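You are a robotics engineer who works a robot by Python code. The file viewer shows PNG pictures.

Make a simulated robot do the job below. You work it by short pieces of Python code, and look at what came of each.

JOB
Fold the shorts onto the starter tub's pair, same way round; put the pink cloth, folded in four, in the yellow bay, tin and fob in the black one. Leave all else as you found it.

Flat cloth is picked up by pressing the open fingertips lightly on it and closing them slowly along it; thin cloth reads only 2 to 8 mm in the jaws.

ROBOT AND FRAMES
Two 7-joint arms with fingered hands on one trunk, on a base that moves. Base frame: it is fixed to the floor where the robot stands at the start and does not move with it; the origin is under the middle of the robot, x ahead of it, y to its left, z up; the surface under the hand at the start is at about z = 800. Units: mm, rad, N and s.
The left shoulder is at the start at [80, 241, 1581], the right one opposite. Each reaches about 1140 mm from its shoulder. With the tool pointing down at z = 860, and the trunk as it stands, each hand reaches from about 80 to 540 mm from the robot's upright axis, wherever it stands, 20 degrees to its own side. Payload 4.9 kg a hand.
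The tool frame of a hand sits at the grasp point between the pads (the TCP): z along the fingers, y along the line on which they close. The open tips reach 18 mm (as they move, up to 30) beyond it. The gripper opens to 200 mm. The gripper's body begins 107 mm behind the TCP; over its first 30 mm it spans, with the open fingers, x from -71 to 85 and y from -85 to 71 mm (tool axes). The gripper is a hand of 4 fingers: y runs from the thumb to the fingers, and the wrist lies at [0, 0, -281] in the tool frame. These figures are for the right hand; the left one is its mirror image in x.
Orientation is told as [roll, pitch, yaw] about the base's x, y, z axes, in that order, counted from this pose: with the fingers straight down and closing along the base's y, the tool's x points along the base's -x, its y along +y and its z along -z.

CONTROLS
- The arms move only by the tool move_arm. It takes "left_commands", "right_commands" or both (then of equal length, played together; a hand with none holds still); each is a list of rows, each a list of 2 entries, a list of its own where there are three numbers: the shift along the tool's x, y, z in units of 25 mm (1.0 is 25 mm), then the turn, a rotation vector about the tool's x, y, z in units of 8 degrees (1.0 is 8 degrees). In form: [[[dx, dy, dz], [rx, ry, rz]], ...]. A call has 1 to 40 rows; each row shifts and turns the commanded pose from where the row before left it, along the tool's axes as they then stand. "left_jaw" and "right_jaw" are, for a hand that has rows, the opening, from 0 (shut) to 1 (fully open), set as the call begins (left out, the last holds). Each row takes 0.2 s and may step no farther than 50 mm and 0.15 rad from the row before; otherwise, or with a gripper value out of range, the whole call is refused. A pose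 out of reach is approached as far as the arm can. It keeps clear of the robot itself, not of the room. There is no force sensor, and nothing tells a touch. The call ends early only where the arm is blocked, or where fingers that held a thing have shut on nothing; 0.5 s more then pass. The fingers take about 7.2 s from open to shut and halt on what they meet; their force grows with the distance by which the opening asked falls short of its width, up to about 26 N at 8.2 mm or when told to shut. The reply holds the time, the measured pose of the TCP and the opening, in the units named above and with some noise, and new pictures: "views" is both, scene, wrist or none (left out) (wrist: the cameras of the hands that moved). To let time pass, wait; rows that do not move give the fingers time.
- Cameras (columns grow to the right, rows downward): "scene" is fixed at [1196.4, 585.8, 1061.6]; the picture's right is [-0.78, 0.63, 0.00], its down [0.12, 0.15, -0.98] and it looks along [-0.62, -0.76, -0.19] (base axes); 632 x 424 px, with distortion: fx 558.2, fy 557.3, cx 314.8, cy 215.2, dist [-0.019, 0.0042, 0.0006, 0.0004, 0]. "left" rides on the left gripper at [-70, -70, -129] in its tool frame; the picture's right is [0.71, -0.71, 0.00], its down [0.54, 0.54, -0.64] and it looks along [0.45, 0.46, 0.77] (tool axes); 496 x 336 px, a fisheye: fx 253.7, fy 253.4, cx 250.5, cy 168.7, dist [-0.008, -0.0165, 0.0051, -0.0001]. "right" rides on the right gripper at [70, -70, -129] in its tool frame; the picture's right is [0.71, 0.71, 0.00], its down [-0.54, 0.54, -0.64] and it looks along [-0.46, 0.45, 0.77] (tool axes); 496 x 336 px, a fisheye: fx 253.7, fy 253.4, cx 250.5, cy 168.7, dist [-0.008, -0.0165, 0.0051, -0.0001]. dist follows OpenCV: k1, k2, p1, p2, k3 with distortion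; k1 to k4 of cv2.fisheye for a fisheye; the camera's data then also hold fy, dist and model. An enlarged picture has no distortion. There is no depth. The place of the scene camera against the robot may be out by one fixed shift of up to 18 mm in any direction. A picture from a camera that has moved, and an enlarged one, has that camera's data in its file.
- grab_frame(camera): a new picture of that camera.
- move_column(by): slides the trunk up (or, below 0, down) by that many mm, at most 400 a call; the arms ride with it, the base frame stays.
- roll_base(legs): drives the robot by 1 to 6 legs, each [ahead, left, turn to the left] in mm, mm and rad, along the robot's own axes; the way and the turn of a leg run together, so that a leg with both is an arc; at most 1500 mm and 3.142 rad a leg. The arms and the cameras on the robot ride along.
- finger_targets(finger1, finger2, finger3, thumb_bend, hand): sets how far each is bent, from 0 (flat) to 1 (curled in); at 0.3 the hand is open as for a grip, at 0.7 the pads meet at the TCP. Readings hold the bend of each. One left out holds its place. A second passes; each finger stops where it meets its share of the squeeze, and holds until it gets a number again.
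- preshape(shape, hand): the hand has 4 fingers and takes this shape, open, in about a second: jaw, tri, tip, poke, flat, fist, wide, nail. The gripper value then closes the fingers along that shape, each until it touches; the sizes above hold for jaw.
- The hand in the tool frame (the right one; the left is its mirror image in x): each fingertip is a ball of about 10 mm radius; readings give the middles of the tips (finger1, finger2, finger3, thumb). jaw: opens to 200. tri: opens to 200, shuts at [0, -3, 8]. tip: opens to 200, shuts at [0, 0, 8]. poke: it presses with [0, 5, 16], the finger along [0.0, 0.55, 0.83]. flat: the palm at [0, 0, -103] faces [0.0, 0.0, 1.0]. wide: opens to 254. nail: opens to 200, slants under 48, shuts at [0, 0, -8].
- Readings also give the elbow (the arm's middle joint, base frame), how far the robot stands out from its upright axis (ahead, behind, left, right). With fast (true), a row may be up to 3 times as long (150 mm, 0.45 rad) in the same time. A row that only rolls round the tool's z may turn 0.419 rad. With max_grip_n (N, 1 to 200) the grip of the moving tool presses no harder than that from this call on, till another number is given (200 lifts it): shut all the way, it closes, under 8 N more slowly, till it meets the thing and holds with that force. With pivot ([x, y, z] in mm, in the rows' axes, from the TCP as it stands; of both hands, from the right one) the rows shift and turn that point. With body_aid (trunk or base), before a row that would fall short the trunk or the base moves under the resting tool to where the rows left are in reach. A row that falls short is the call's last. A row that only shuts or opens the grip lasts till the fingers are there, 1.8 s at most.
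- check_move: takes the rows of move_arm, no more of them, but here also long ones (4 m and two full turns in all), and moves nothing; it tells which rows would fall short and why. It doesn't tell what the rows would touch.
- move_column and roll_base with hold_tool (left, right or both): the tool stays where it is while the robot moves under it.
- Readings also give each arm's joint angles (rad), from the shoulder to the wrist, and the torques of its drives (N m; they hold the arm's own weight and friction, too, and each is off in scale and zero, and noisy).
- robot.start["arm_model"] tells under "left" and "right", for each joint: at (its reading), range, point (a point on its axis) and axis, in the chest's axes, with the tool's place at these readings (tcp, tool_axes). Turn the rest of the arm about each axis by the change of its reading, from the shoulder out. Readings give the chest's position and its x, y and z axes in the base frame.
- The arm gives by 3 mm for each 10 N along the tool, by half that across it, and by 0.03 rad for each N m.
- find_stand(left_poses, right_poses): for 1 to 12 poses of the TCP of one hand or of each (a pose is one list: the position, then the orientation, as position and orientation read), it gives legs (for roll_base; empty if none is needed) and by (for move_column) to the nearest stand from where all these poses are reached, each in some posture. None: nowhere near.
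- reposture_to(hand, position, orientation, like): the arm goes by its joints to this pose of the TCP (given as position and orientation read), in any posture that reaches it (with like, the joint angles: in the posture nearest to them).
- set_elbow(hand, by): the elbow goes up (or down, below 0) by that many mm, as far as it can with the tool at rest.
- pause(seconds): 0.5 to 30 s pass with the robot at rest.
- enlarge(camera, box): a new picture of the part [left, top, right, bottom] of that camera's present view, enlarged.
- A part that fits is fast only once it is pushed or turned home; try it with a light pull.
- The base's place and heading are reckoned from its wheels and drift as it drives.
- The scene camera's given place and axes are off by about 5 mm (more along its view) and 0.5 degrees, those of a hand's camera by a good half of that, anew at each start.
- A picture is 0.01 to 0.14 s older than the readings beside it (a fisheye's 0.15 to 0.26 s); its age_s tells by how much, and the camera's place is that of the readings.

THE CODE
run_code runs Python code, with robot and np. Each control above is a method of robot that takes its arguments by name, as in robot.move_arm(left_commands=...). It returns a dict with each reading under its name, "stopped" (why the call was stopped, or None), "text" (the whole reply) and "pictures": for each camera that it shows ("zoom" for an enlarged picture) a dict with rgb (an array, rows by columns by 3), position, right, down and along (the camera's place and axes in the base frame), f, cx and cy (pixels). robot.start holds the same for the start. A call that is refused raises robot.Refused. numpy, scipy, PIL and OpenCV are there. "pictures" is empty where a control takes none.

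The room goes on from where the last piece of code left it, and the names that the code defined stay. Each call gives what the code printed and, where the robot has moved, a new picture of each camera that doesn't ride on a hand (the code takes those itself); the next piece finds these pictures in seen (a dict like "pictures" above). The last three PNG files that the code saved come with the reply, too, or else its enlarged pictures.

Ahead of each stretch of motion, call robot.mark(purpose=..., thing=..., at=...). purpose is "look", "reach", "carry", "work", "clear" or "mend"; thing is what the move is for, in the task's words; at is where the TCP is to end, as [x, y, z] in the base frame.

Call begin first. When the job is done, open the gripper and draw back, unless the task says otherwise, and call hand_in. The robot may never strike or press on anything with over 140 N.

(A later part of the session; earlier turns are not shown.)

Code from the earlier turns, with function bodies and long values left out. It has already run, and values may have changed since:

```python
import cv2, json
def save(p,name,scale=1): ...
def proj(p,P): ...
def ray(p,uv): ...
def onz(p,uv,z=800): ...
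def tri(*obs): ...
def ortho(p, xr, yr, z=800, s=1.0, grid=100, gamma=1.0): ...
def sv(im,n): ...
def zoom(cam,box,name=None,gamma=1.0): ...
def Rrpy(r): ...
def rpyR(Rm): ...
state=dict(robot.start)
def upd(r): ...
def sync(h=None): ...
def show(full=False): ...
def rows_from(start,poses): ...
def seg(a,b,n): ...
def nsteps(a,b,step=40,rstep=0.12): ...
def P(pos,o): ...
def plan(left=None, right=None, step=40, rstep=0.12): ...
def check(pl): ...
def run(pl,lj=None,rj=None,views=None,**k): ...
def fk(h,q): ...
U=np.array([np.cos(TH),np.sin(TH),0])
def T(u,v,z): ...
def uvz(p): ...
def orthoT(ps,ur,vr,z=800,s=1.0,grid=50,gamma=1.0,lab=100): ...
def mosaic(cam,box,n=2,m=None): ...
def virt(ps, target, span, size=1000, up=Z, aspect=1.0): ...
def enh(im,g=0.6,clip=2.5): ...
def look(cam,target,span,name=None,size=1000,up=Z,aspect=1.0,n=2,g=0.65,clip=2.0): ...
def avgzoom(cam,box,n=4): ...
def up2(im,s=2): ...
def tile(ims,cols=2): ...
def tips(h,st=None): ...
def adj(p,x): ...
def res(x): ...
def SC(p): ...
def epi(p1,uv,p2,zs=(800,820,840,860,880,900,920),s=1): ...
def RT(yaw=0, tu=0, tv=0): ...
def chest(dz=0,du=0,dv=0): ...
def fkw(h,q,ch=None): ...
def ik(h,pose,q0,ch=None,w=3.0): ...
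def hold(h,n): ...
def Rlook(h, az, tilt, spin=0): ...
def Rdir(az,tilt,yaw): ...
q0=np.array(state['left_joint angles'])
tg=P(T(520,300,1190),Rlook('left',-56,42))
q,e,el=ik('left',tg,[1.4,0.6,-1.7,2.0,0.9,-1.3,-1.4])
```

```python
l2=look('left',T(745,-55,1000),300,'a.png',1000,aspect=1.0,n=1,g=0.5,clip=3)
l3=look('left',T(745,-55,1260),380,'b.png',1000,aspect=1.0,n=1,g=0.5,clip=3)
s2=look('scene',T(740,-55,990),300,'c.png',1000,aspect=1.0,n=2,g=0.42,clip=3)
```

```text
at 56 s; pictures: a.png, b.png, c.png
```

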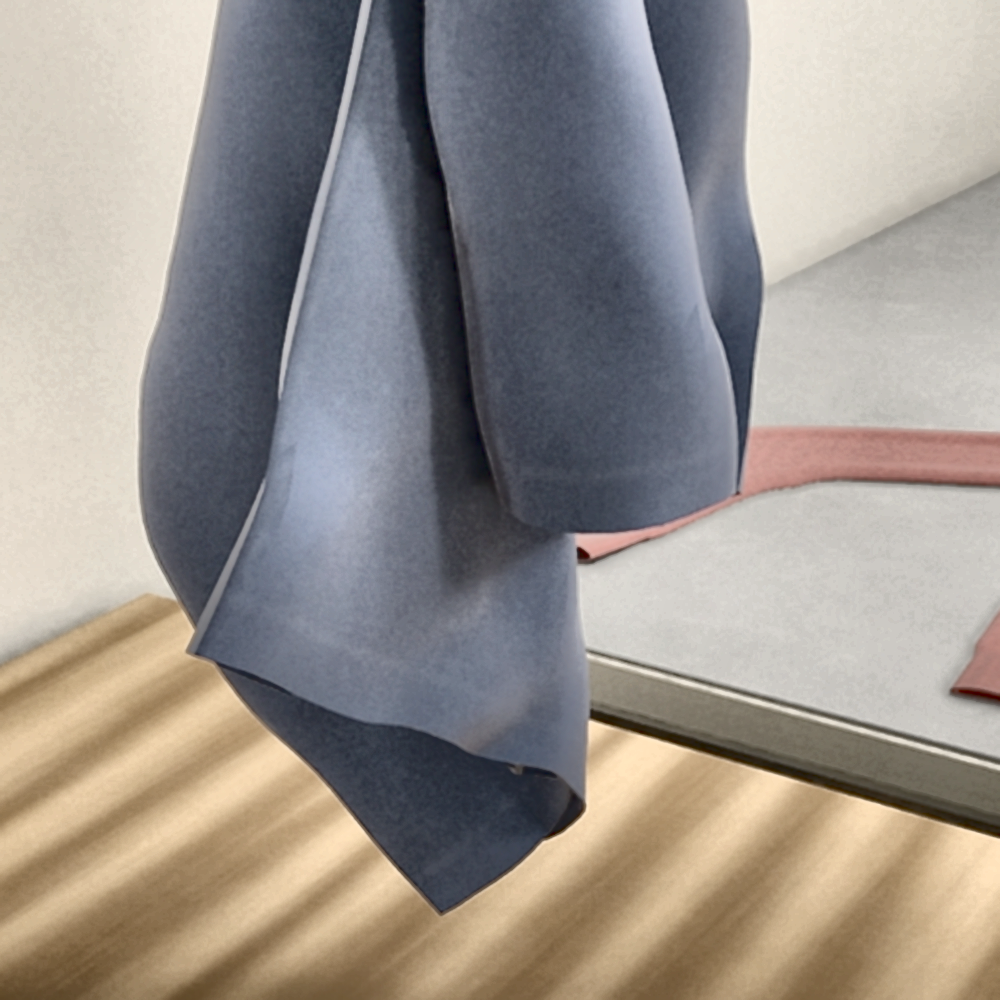

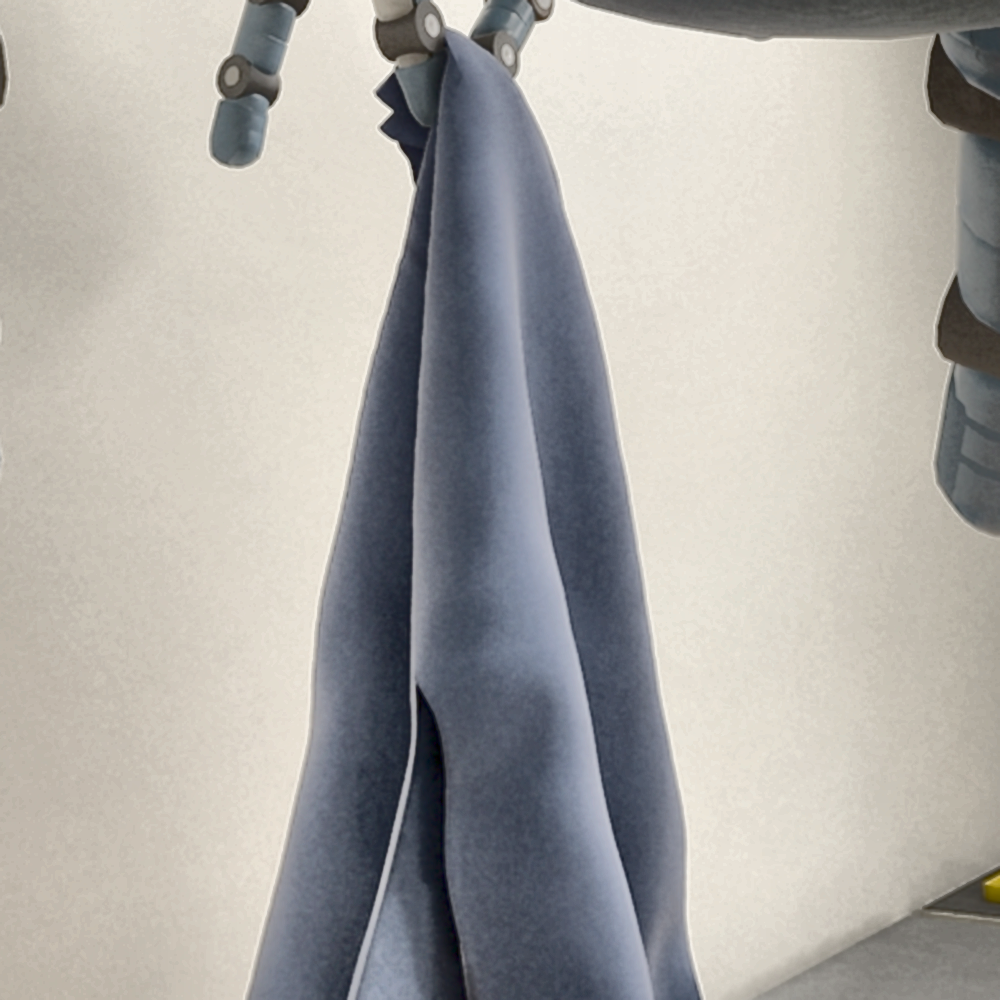

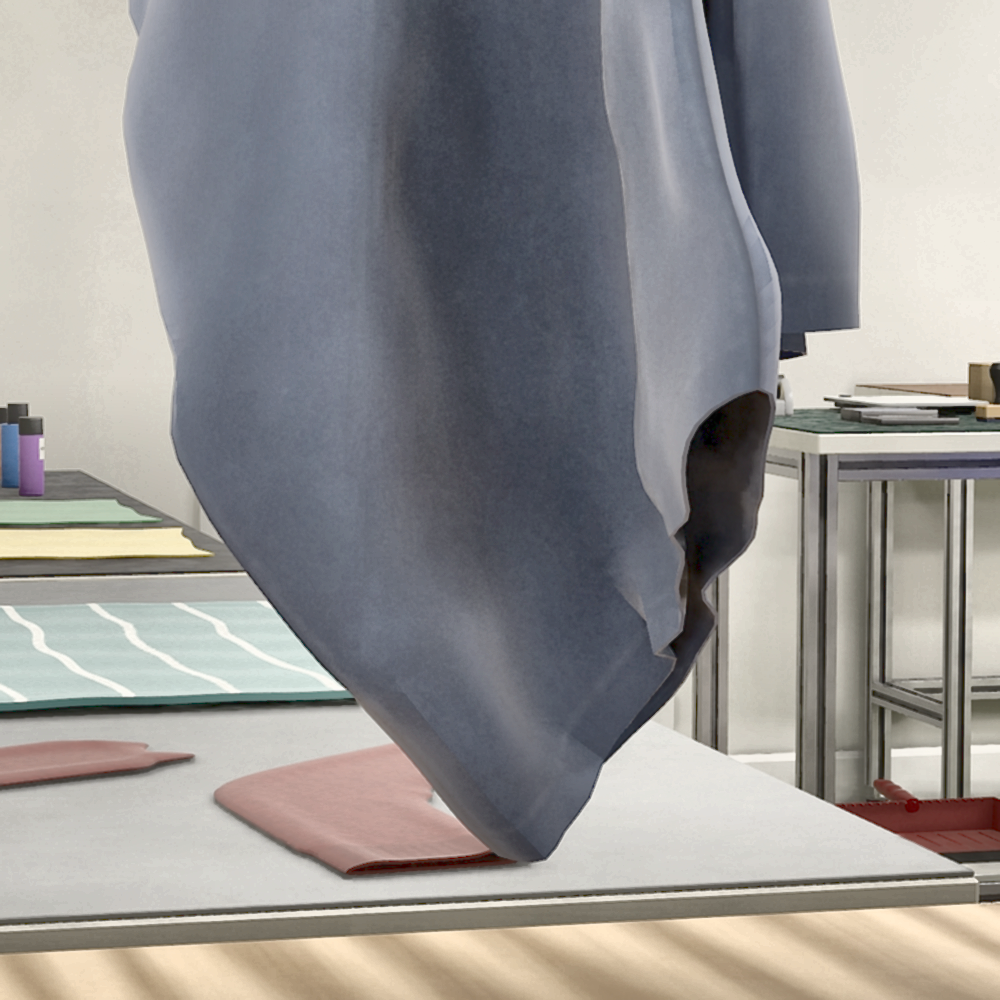

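```python
g2=look('right',T(750,-60,1150),420,'a.png',1000,up=U,n=1,g=0.5,clip=3)
S2=SC(s2)
for nm,a_,b_ in(('lowest',(540,860),(440,910)),('innerhem',(765,395),(190,650)),('hem2',(858,325),(620,530))):
    X,r_=tri((S2,a_),(l2,b_)); print(nm,uvz(X),r_,proj(g2,X).round())
s3=look('scene',T(830,-55,1130),220,'b.png',1000,aspect=1.0,n=1,g=0.42,clip=3)
```

```text
lowest [742.1 -17.3 876.7] [1.6 1.6] [499. 562.]
innerhem [ 719.6  112.6 1018.5] [3.7 3.7] [238. 587.]
hem2 [ 660.7   20.9 1032.1] [1.5 1.5] [385. 695.]
at 56 s; pictures: a.png, b.png
```

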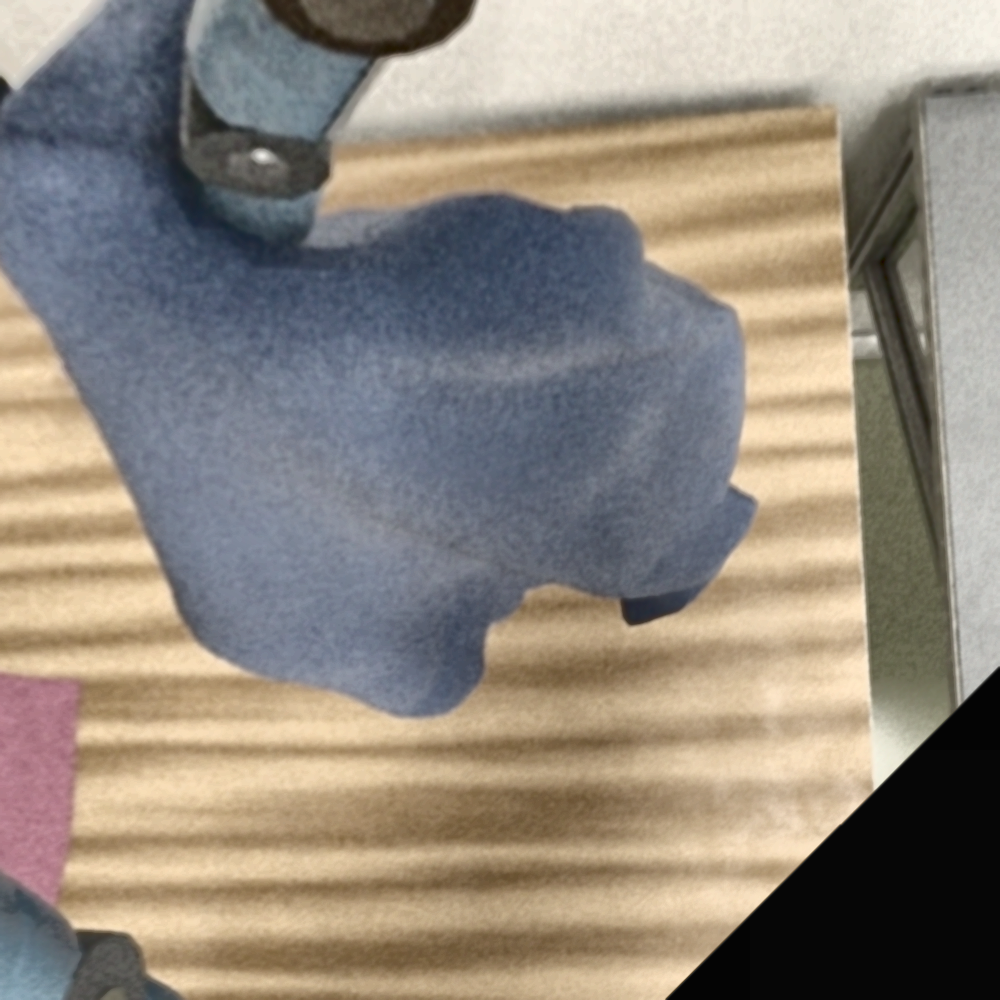

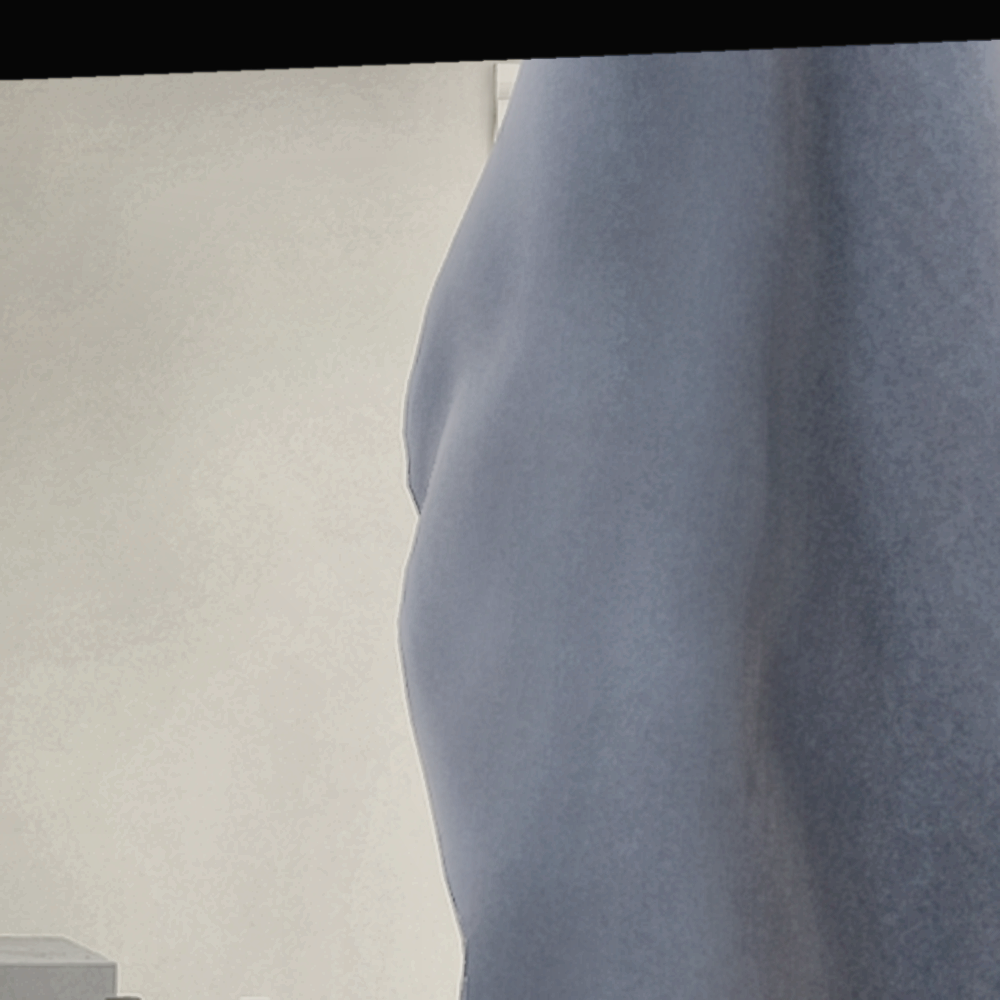

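```python
pl=plan(right=[P(T(720,-80,1400),RT(60)),P(T(680,-100,1385),RT(120))],step=15,rstep=0.09); print(len(pl['right']),check(pl))
robot.mark(purpose='work',thing='shorts',at=list(T(680,-100,1385)))
r=run(pl); r=upd(robot.pause(seconds=1.5)); show()
l1=look('left',T(680,-100,1130),560,'a.png',1000,aspect=1.15,n=2,g=0.5)
s2=look('scene',T(680,-100,1030),420,'b.png',1000,aspect=1.0,n=2,g=0.42,clip=3)
```

```text
24 every row is in reach
right fingertips at the last pose, as now bent (base frame): [[655.0, -412.0, 1385.0], [612.0, -291.0, 1376.0], [597.0, -176.0, 1380.0], [632.0, -286.0, 1376.0]]
left [583.1, 141.0, 1189.9] [0.569, 0.492, 2.808] w 199.9 err [ 0.  -0.3  0.1] q [1.815, 0.918, -2.143, 2.054, 1.169, -0.846, -1.464] elb [210.0, 585.0, 1472.0]
right [623.9, -287.5, 1385.3] [-0.002, 0.002, 1.808] w 0.0 err [-0.2  0.4  0.3] q [0.686, 1.382, -1.609, 1.778, 1.374, -1.569, -2.573] elb [302.0, -557.0, 1676.0]
t 63.0 base [12.0, 40.7, -0.291] chest [20.6, 37.1, 1761.1] stopped None
at 64 s; pictures: scene, a.png, b.png
```

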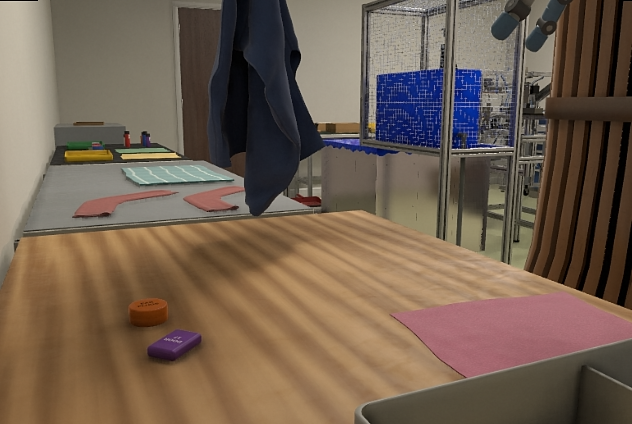

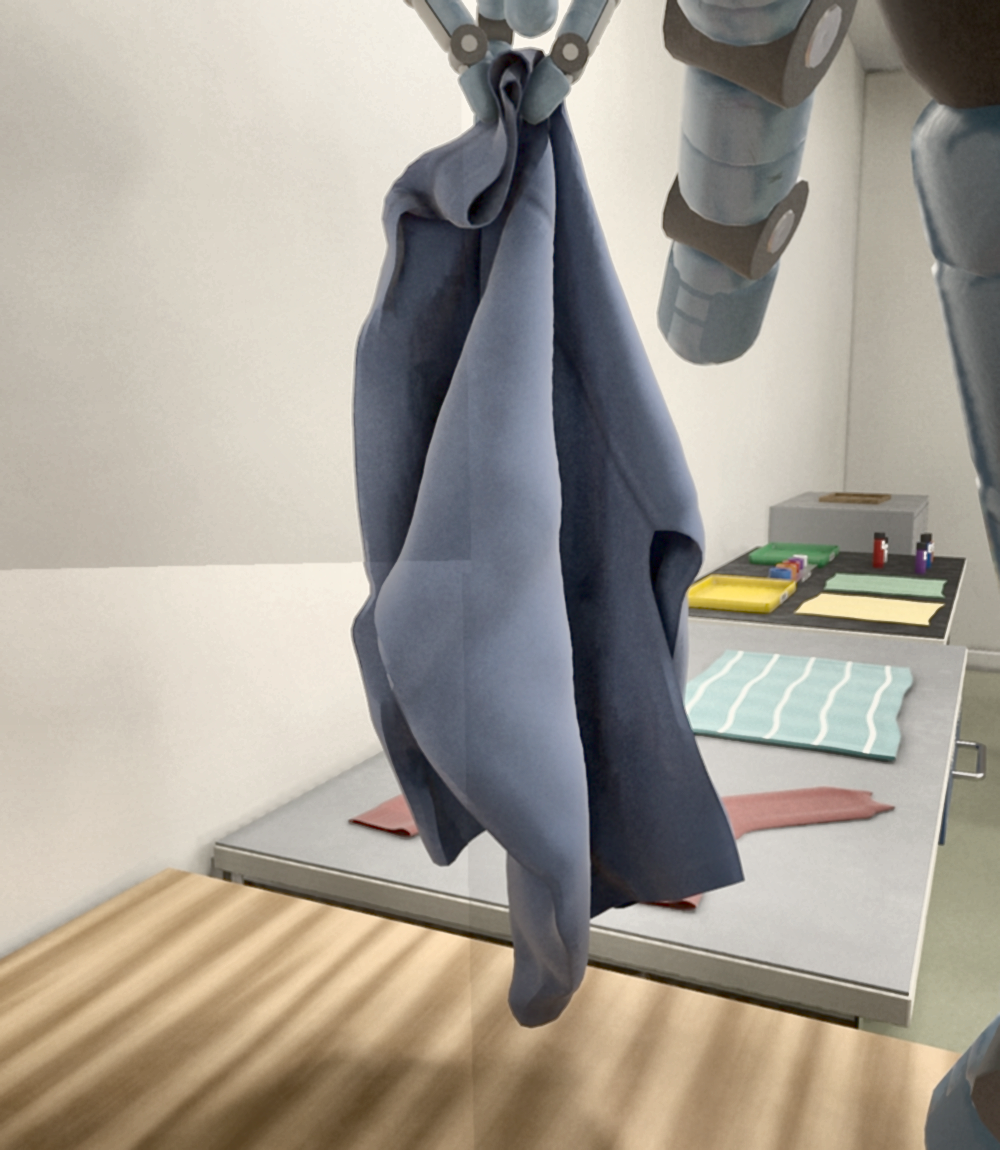

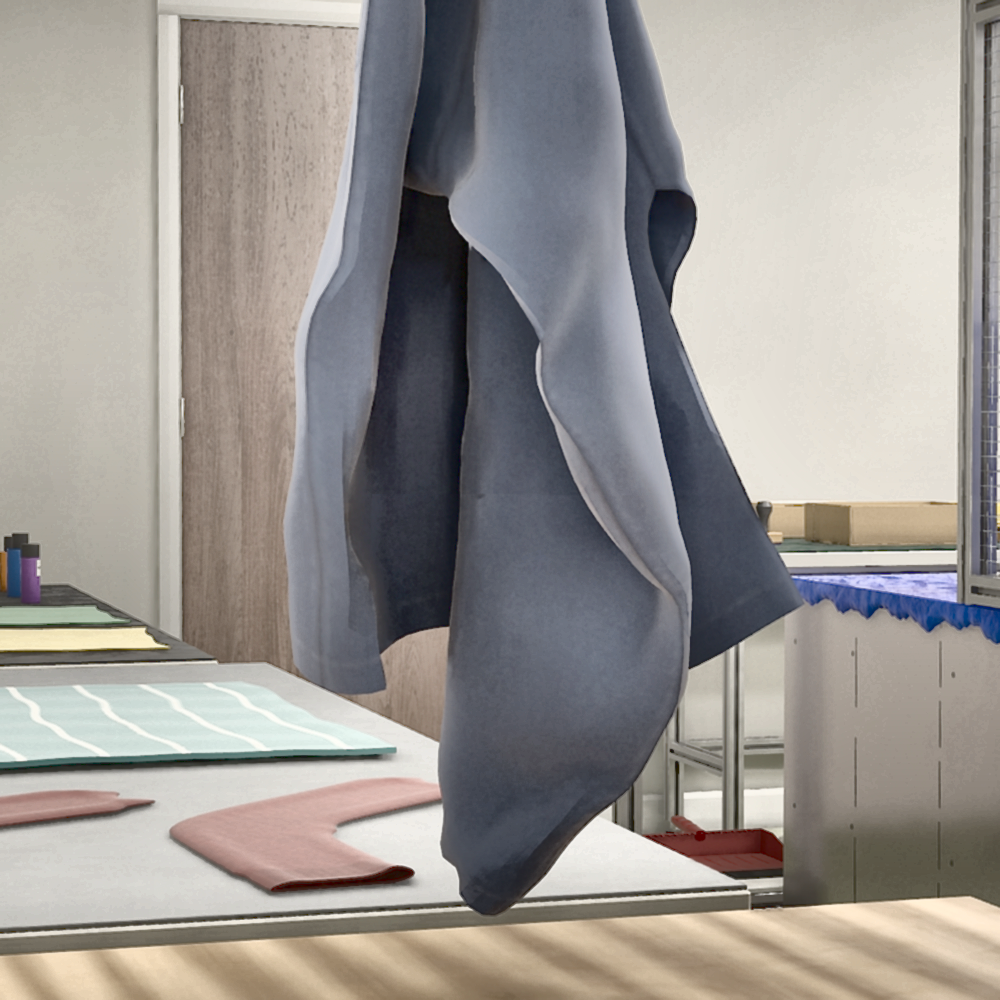

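```python
l2=look('left',T(690,-90,1300),220,'a.png',1000,aspect=1.0,n=1,g=0.45,clip=3)
s3=look('scene',T(705,-70,1150),170,'b.png',1000,aspect=1.0,n=1,g=0.35,clip=4)
g2=look('right',T(680,-100,1200),400,'c.png',1000,up=U,n=2,g=0.5,clip=3)
```

```text
at 64 s; pictures: a.png, b.png, c.png
```

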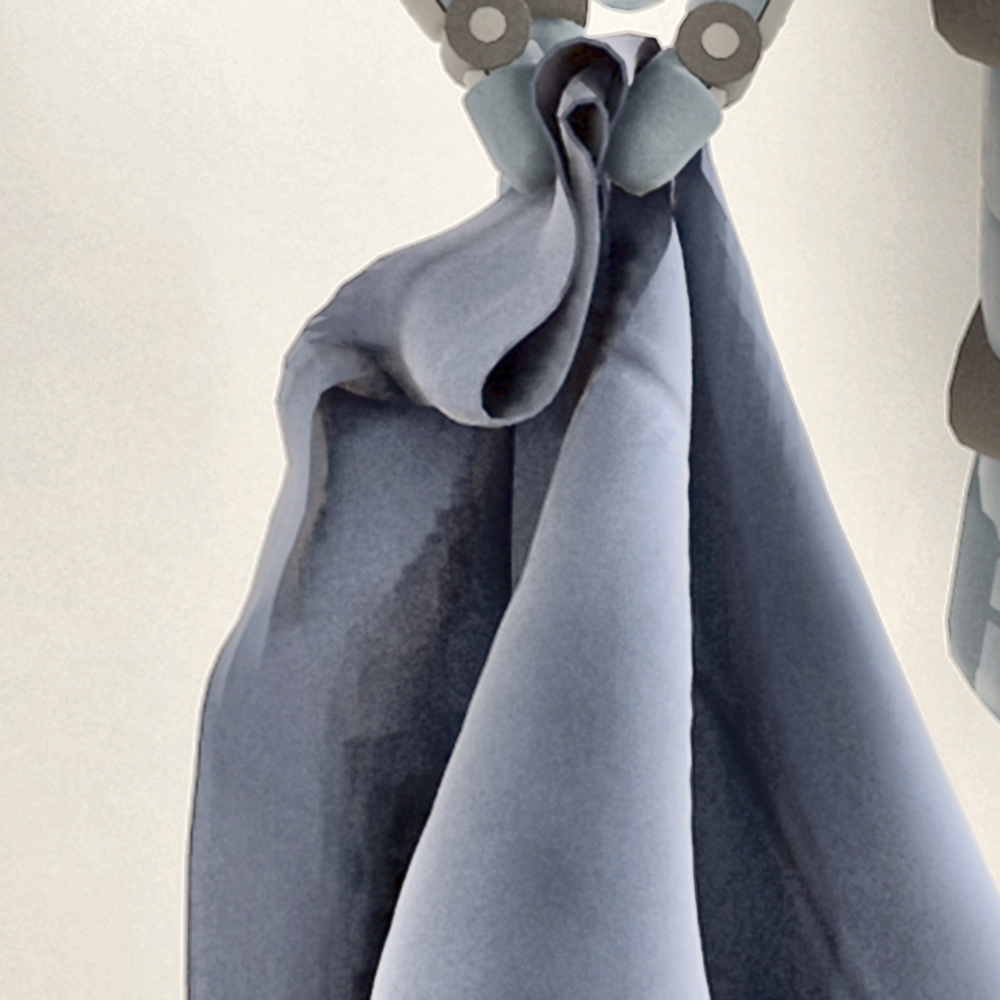

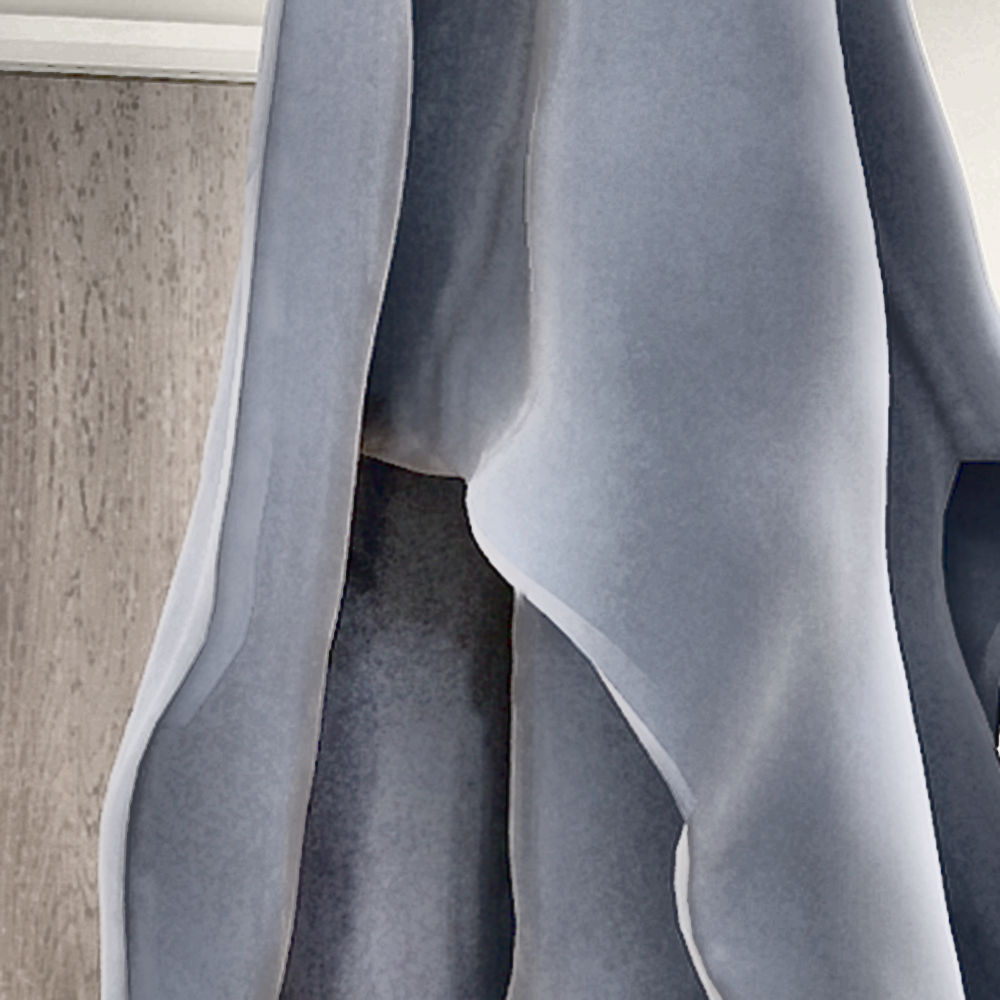

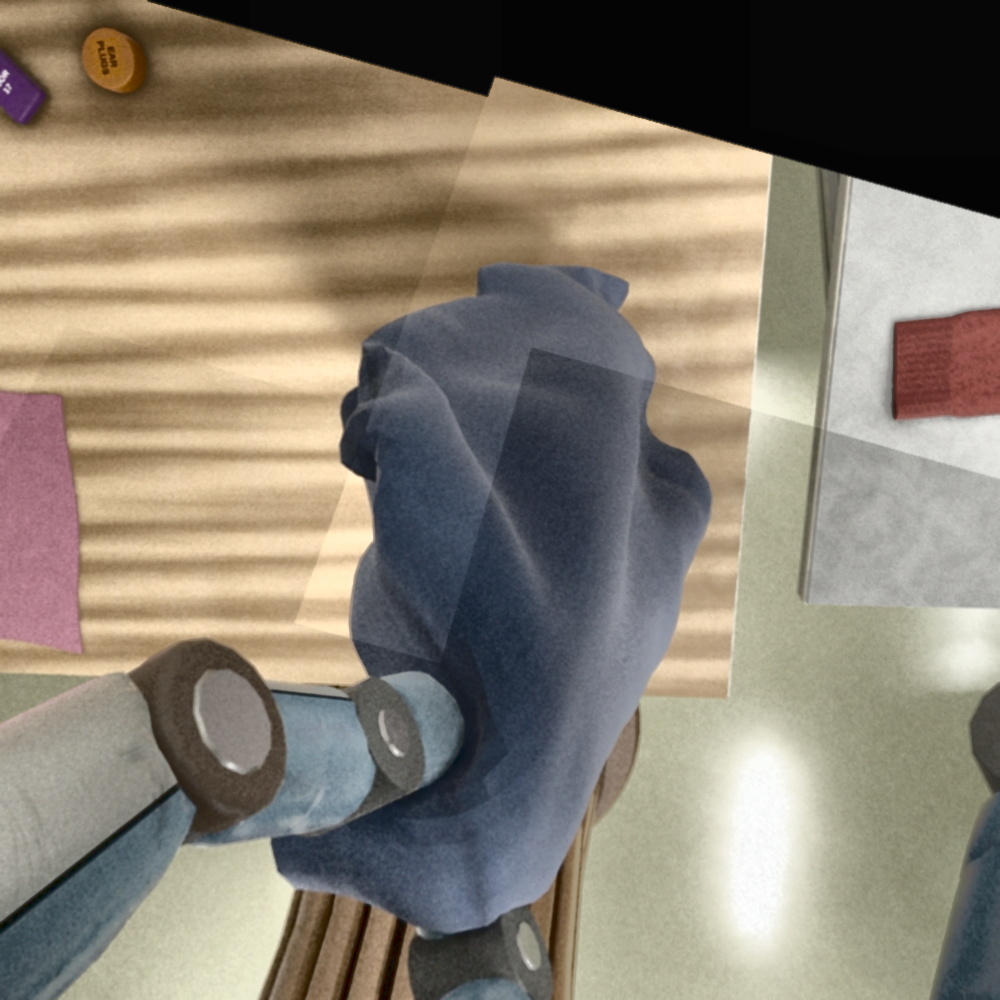

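```python
l4=look('left',T(700,-70,1140),200,'a.png',1000,aspect=1.0,n=1,g=0.42,clip=4)
S3=SC(s3); S2=SC(s2)
for nm,o in(('fold low',((S3,(467,490)),(l1,(378,612)))),('seam2 kink',((S3,(690,820)),(l1,(392,690)))),('seam1 bulge',((S2,(297,340)),(l1,(353,625)))),('crotch',((S2,(685,192)),(l1,(690,533)))),('H2',((S2,(490,912)),(l1,(530,1027)))),('H1',((S2,(340,692)),(l1,(445,865)))),('I2',((S2,(803,603)),(l1,(744,880))))):
    X,r_=tri(*o); print(nm,uvz(X),r_,proj(l4,X).round(),proj(g2,X).round())
print(uvz(S3['position']),uvz(l1['position']))
def az_at(p,uv):
    d=uvz(ray(p,uv)*1000); return np.degrees(np.arctan2(d[1],d[0])).round(2)
im=np.full((800,800,3),255,np.uint8)
def px(q): return (int(400-(q[1]+100)*3),int(400-(q[0]-680)*3))
for p,uvs,col in((S3,[(240,380),(372,380),(440,380),(532,380),(885,380)],(255,0,0)),(l1,[(368,560),(397,560),(565,560),(702,560)],(0,0,255))):
    for uv in uvs:
        d=ray(p,uv); cv2.line(im,px(uvz(p['position']+d*300)),px(uvz(p['position']+d*1400)),col,1)
cv2.circle(im,px((680,-100)),5,(0,0,0),-1)
for k in range(-100,101,50):
    cv2.putText(im,str(680+k),(0,px((680+k,0))[1]),0,0.5,(0,0,0)); cv2.putText(im,str(-100+k),(px((0,-100+k))[0],15),0,0.5,(0,0,0))
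sv(im,'b.png')
```

```text
fold low [ 722.9  -34.8 1125.6] [9.2 9.2] [310. 588.] [376. 367.]
seam2 kink [ 696.4   -9.6 1082. ] [1.7 1.7] [362. 854.] [351. 405.]
seam1 bulge [ 774.2  -96.7 1088. ] [6.1 6.1] [263. 694.] [512. 255.]
crotch [ 585.3 -149.5 1152.8] [0.3 0.3] [1177.  427.] [610. 663.]
H2 [ 677.  -138.1  836. ] [0.5 0.5] [ 726. 1770.] [582. 379.]
H1 [ 741.6 -145.4  931.1] [2.5 2.5] [ 496. 1313.] [597. 305.]
I2 [ 541.4 -114.7  970.5] [0.3 0.3] [1321. 1382.] [546. 596.]
[ 980.1  894.4 1048.9] [ 430.7  432.7 1220.4]
at 64 s; pictures: a.png, b.png
```

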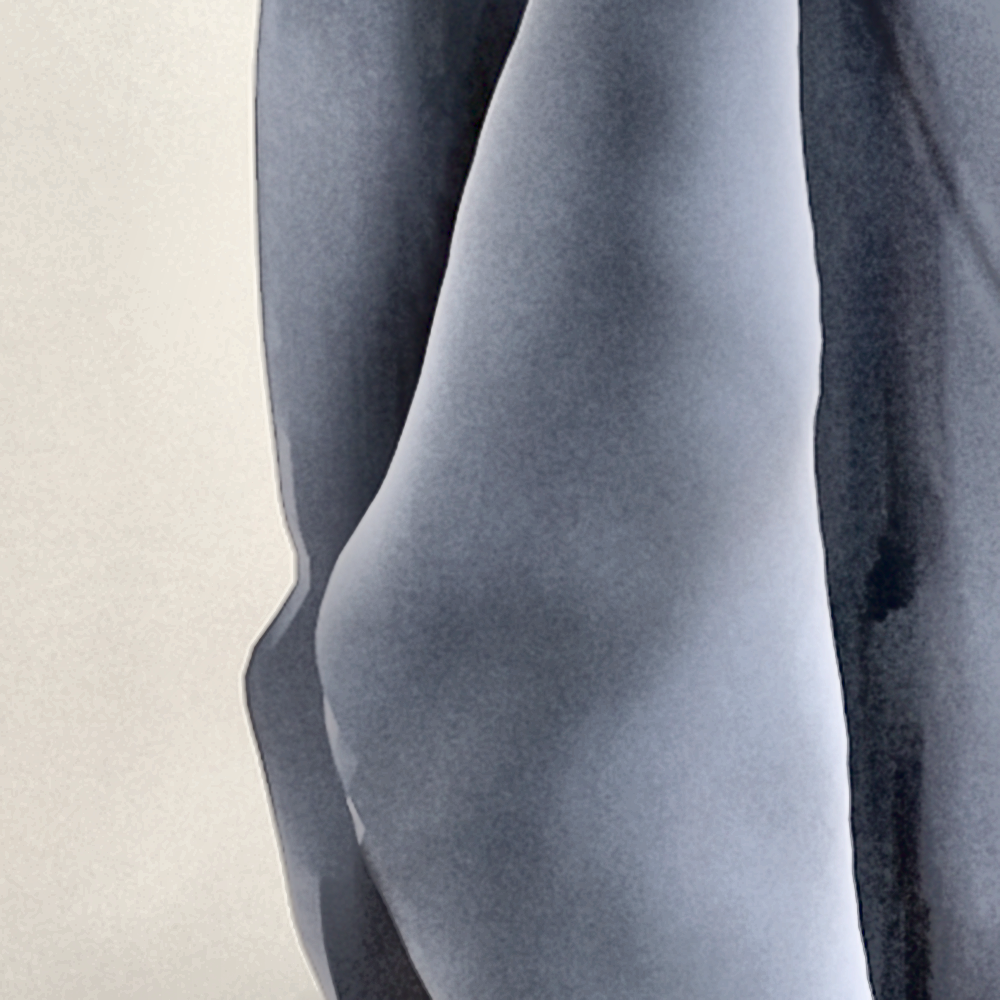

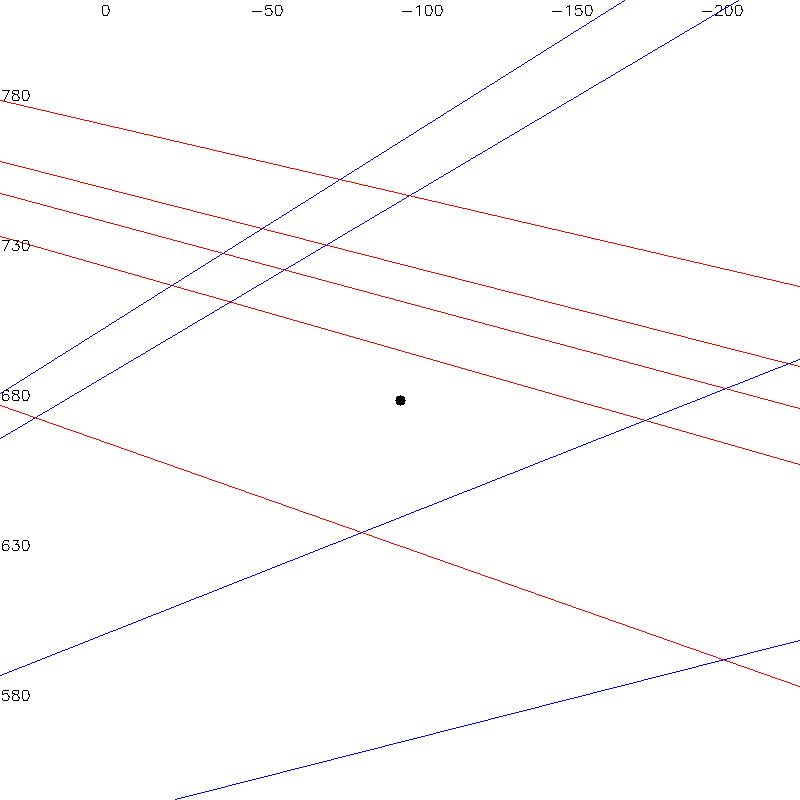

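```python
def Rax(z,y):
    z=T(*z); z/=np.linalg.norm(z); y=T(*y); y=y-z*(y@z); y/=np.linalg.norm(y); return np.stack([np.cross(y,z),y,z],1)
def dirv(az,el=0): az,el=np.radians([az,el]); return (np.cos(el)*np.cos(az),np.cos(el)*np.sin(az),np.sin(el))
qr=state['right_joint angles']; ql=state['left_joint angles']
for pos,yaw in(((570,-70,1385),138),((600,-30,1385),140),((560,0,1385),145)):
    print('R',pos,ik('right',P(T(*pos),RT(yaw)),qr))
for sgn in(1,-1):
    Rm=Rax(dirv(-100,-12),np.array(dirv(-10))*sgn)
    for pos in((592,110,1175),(570,-25,1150)):
        print(sgn,pos,ik('left',P(T(*pos),Rm),ql))
    pl=plan(left=[P(T(592,110,1175),Rm)],right=[P(T(570,-70,1385),RT(138))],step=20); print(len(pl['left']),check(pl)[:200])
for yaw in(-90,-270):
  for pos,tu in(((800,170,1330),30),((380,170,830),45)):
    print(yaw,pos,ik('left',P(T(*pos),RT(yaw,tu,-15)),[1,.8,-1.4,1.5,.8,-1.5,0.9 if yaw==-90 else -2.2],chest(-100)))
for pos,tu in(((800,-130,1330),30),((380,-130,830),45)): print('R',pos,ik('right',P(T(*pos),RT(90,tu,15)),[1,.8,-1.4,1.5,.8,-1.5,-2.4],chest(-100)))
```

```text
R (570, -70, 1385) (array([ 0.74,  1.36, -1.66,  2.06,  1.35, -1.59, -2.65]), 0.0, array([ 431.9, -461.3, 1667. ]))
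R (600, -30, 1385) (array([ 0.62,  1.37, -1.64,  1.94,  1.36, -1.58, -2.69]), 0.0, array([ 459.6, -420.5, 1669. ]))
R (560, 0, 1385) (array([ 0.58,  1.36, -1.65,  2.02,  1.35, -1.59, -2.66]), 0.0, array([ 467.7, -404.6, 1665.4]))
1 (592, 110, 1175) (array([ 0.93,  0.78, -1.77,  1.12,  2.36, -1.24, -0.4 ]), 0.1, array([ 300. ,  506.1, 1436. ]))
1 (570, -25, 1150) (array([ 0.76,  0.69, -1.74,  1.14,  2.33, -1.05, -0.39]), 0.1, array([ 314.2,  443.8, 1410.3]))
18 every row is in reach
left fingertips at the last pose, as now bent (base frame): [[586.0, -89.0, 1281.0], [695.0, -117.0, 1173.0], [607.0, -48.0, 1066.0], [498.0, -20.0, 1173.0]]
right fingertips at 
-1 (592, 110, 1175) (array([ 1.05,  0.37, -1.23,  1.44,  1.57, -1.53, -2.95]), 83.0, array([ 204.8,  414.6, 1348.6]))
-1 (570, -25, 1150) (array([ 0.92,  0.37, -1.4 ,  1.44,  1.57, -1.25, -2.95]), 73.6, array([ 217.9,  391.4, 1346. ]))
13 every row is in reach
left fingertips at the last pose, as now bent (base frame): [[607.0, -48.0, 1066.0], [498.0, -20.0, 1173.0], [586.0, -89.0, 1281.0], [695.0, -117.0, 1173.0]]
right fingertips at 
-90 (800, 170, 1330) (array([ 0.77,  1.  , -1.28,  1.84,  0.82, -1.42,  0.86]), 0.0, array([ 386.7,  518.6, 1427. ]))
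-90 (380, 170, 830) (array([ 1.02,  0.66, -2.52,  1.6 , -0.27, -0.98,  1.8 ]), 126.2, array([ 233.9,  480.4, 1285.9]))
-270 (800, 170, 1330) (array([ 0.77,  1.  , -1.28,  1.84,  0.82, -1.42, -2.28]), 0.0, array([ 386.7,  518.7, 1427.1]))
-270 (380, 170, 830) (array([ 1.02,  0.66, -2.52,  1.6 , -0.27, -0.99, -1.34]), 126.2, array([ 234.2,  480. , 1285.8]))
R (800, -130, 1330) (array([ 0.83,  0.98, -1.27,  1.84,  0.85, -1.41, -2.37]), 0.0, array([ 363.8, -452.7, 1424. ]))
R (380, -130, 830) (array([ 1.77,  0.64, -2.52,  1.55,  0.44, -0.4 , -2.61]), 130.5, array([  57.8, -436.9, 1282.7]))
at 64 s; pictures: scene
```

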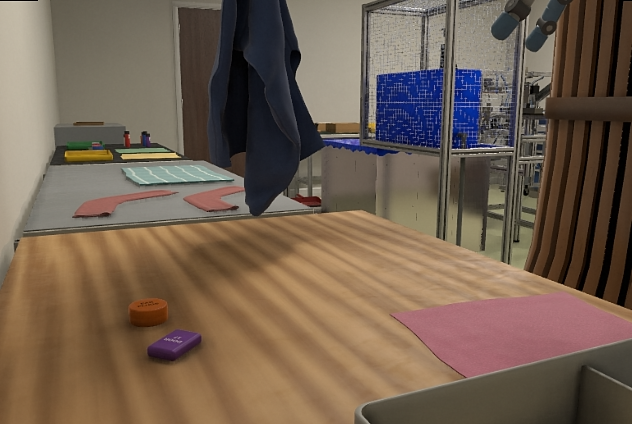

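```python
robot.mark(purpose='reach',thing='shorts',at=list(T(571,-16,1150)))
r=upd(robot.preshape(shape='tip',hand='left'))
RmL=Rax(dirv(-94,-12),dirv(-4))
pl=plan(left=[P(T(580,125,1178),RmL)],right=[P(T(570,-60,1385),RT(150))],step=14,rstep=0.085); t=check(pl); print(len(pl['left']),t[:200])
if t.startswith('every'):
    r=run(pl,lj=0.3); r=upd(robot.pause(seconds=1.0)); show()
    l1=look('left',T(575,-10,1160),300,'a.png',1000,aspect=1.0,n=2,g=0.5)
    s2=look('scene',T(575,-10,1120),260,'b.png',1000,aspect=1.0,n=2,g=0.38,clip=3)
    g2=look('right',T(575,-20,1160),330,'c.png',900,up=U,n=1,g=0.5,clip=3)
```

```text
25 every row is in reach
left fingertips at the last pose, as now bent (base frame): [[586.0, -62.0, 1322.0], [693.0, -90.0, 1176.0], [607.0, -5.0, 1039.0], [487.0, -13.0, 1176.0]]
right fingertips at th
left [592.9, -43.7, 1178.2] [-0.011, -1.361, -1.911] w 60.3 err [1.2 0.1 0.2] q [1.162, 0.651, -1.731, 1.283, 2.142, -1.229, -0.276] elb [362.0, 423.0, 1401.0]
right [529.5, -218.1, 1385.3] [-0.005, 0.0, 2.337] w 0.0 err [-0.4  0.4  0.3] q [0.712, 1.391, -1.672, 2.079, 1.36, -1.564, -2.822] elb [293.0, -564.0, 1677.0]
t 72.3 base [12.0, 40.7, -0.291] chest [21.4, 36.1, 1760.8] stopped None
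at 74 s; pictures: scene, a.png, b.png, c.png
```

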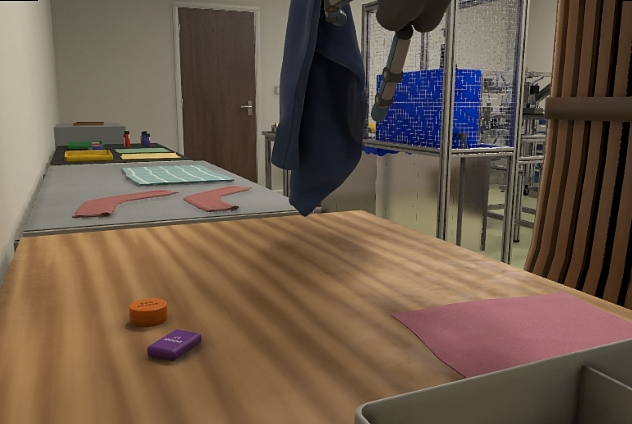

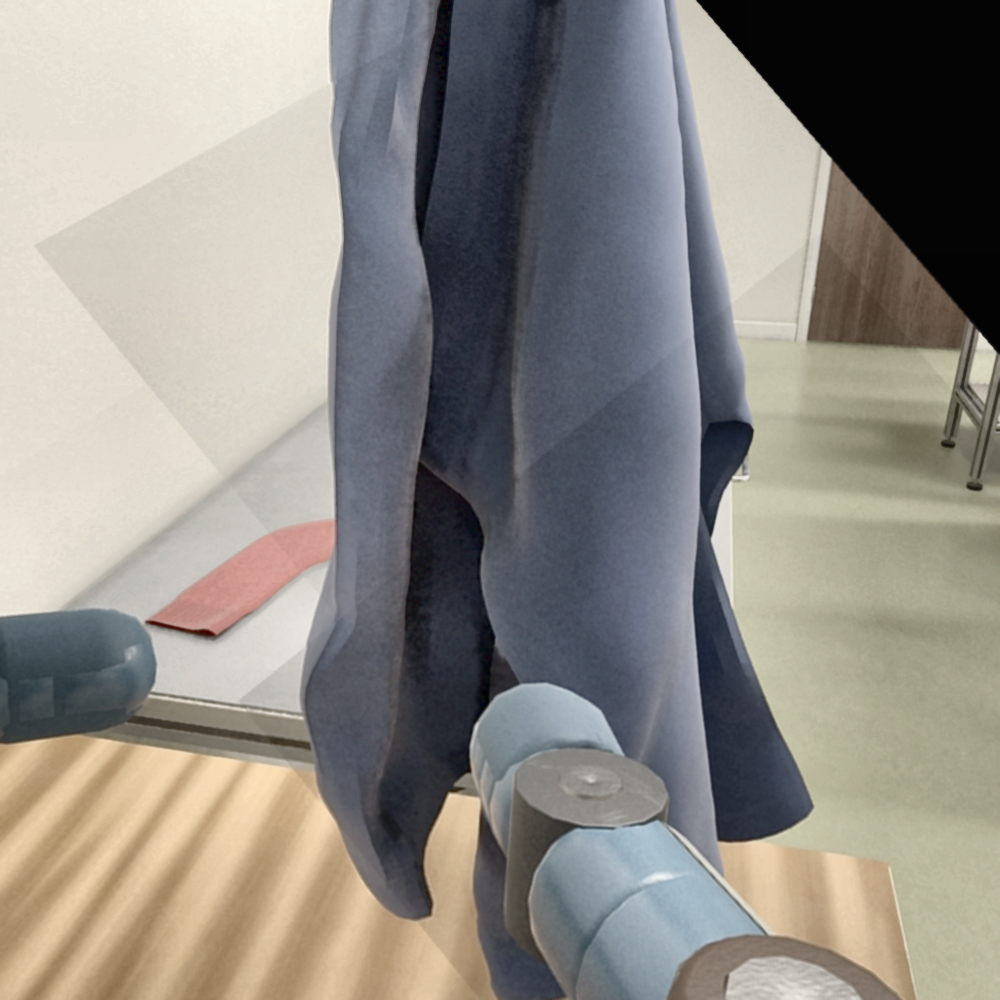

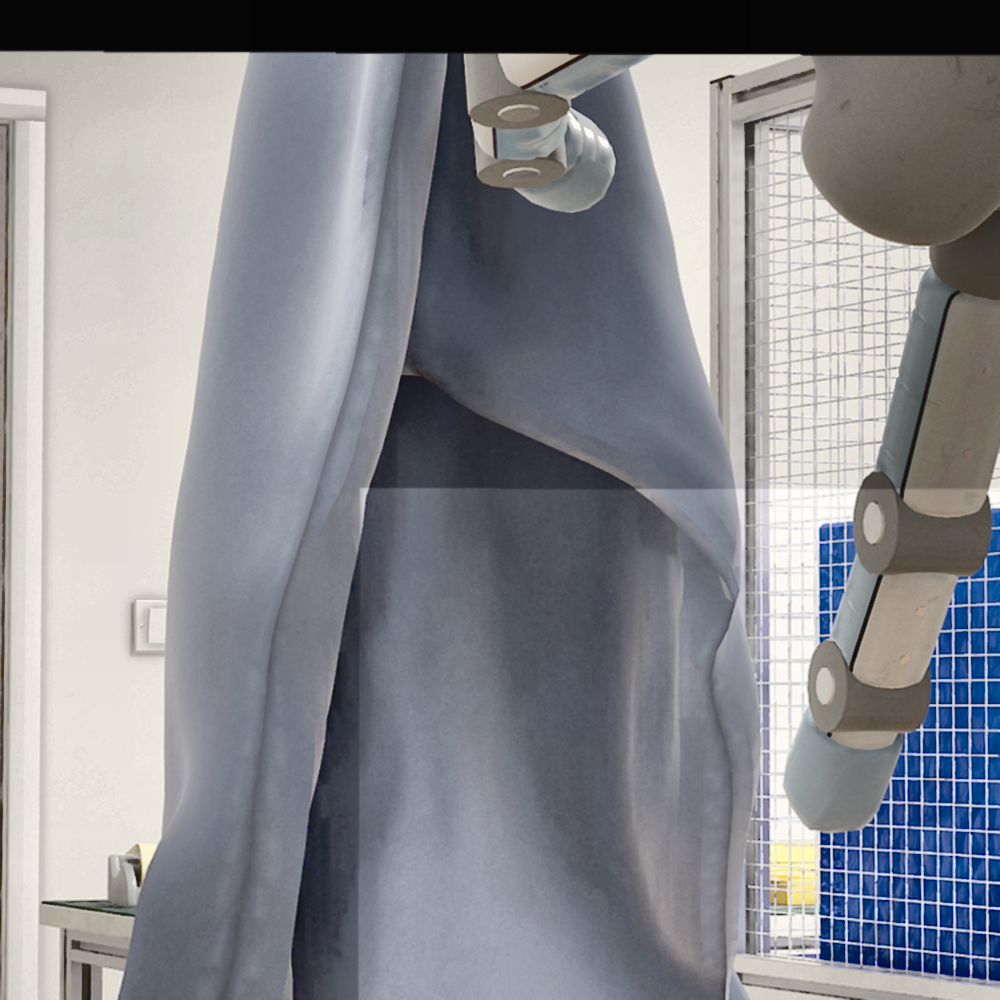

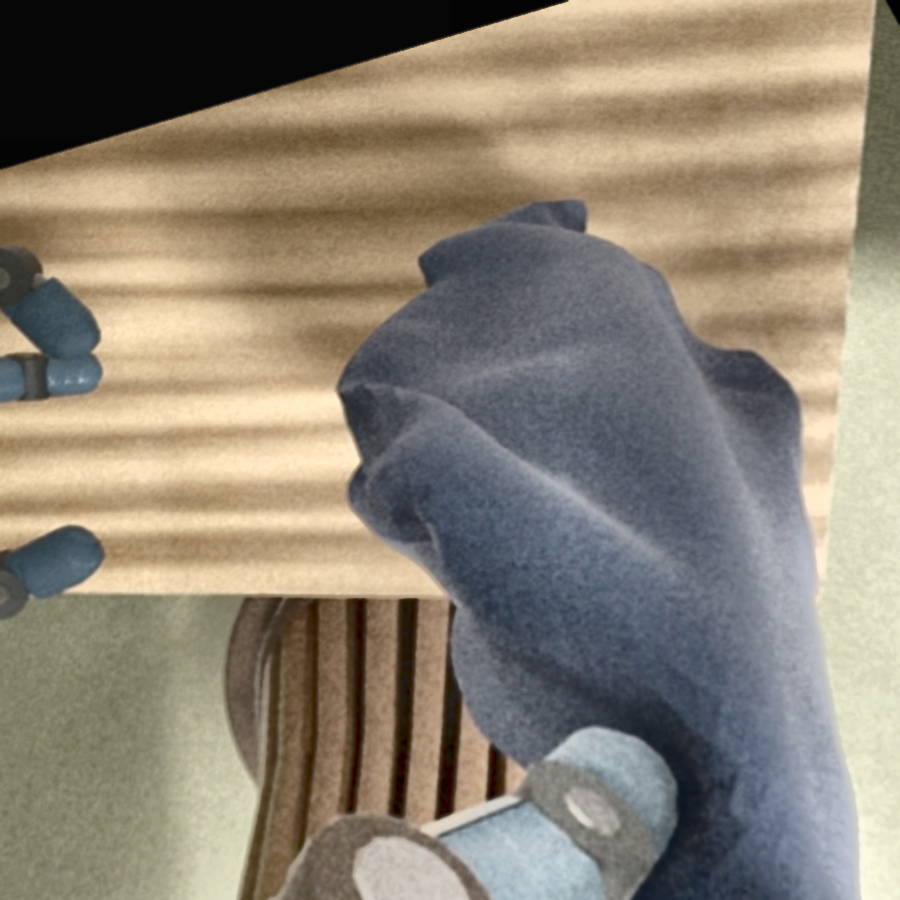

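```python
l1=look('left',T(580,-20,1160),170,'a.png',1000,aspect=1.0,n=1,g=0.4,clip=4)
s2=look('scene',T(575,-20,1140),170,'b.png',1000,aspect=1.0,n=1,g=0.33,clip=4)
S2=SC(s2)
```

```text
at 74 s; pictures: a.png, b.png
```

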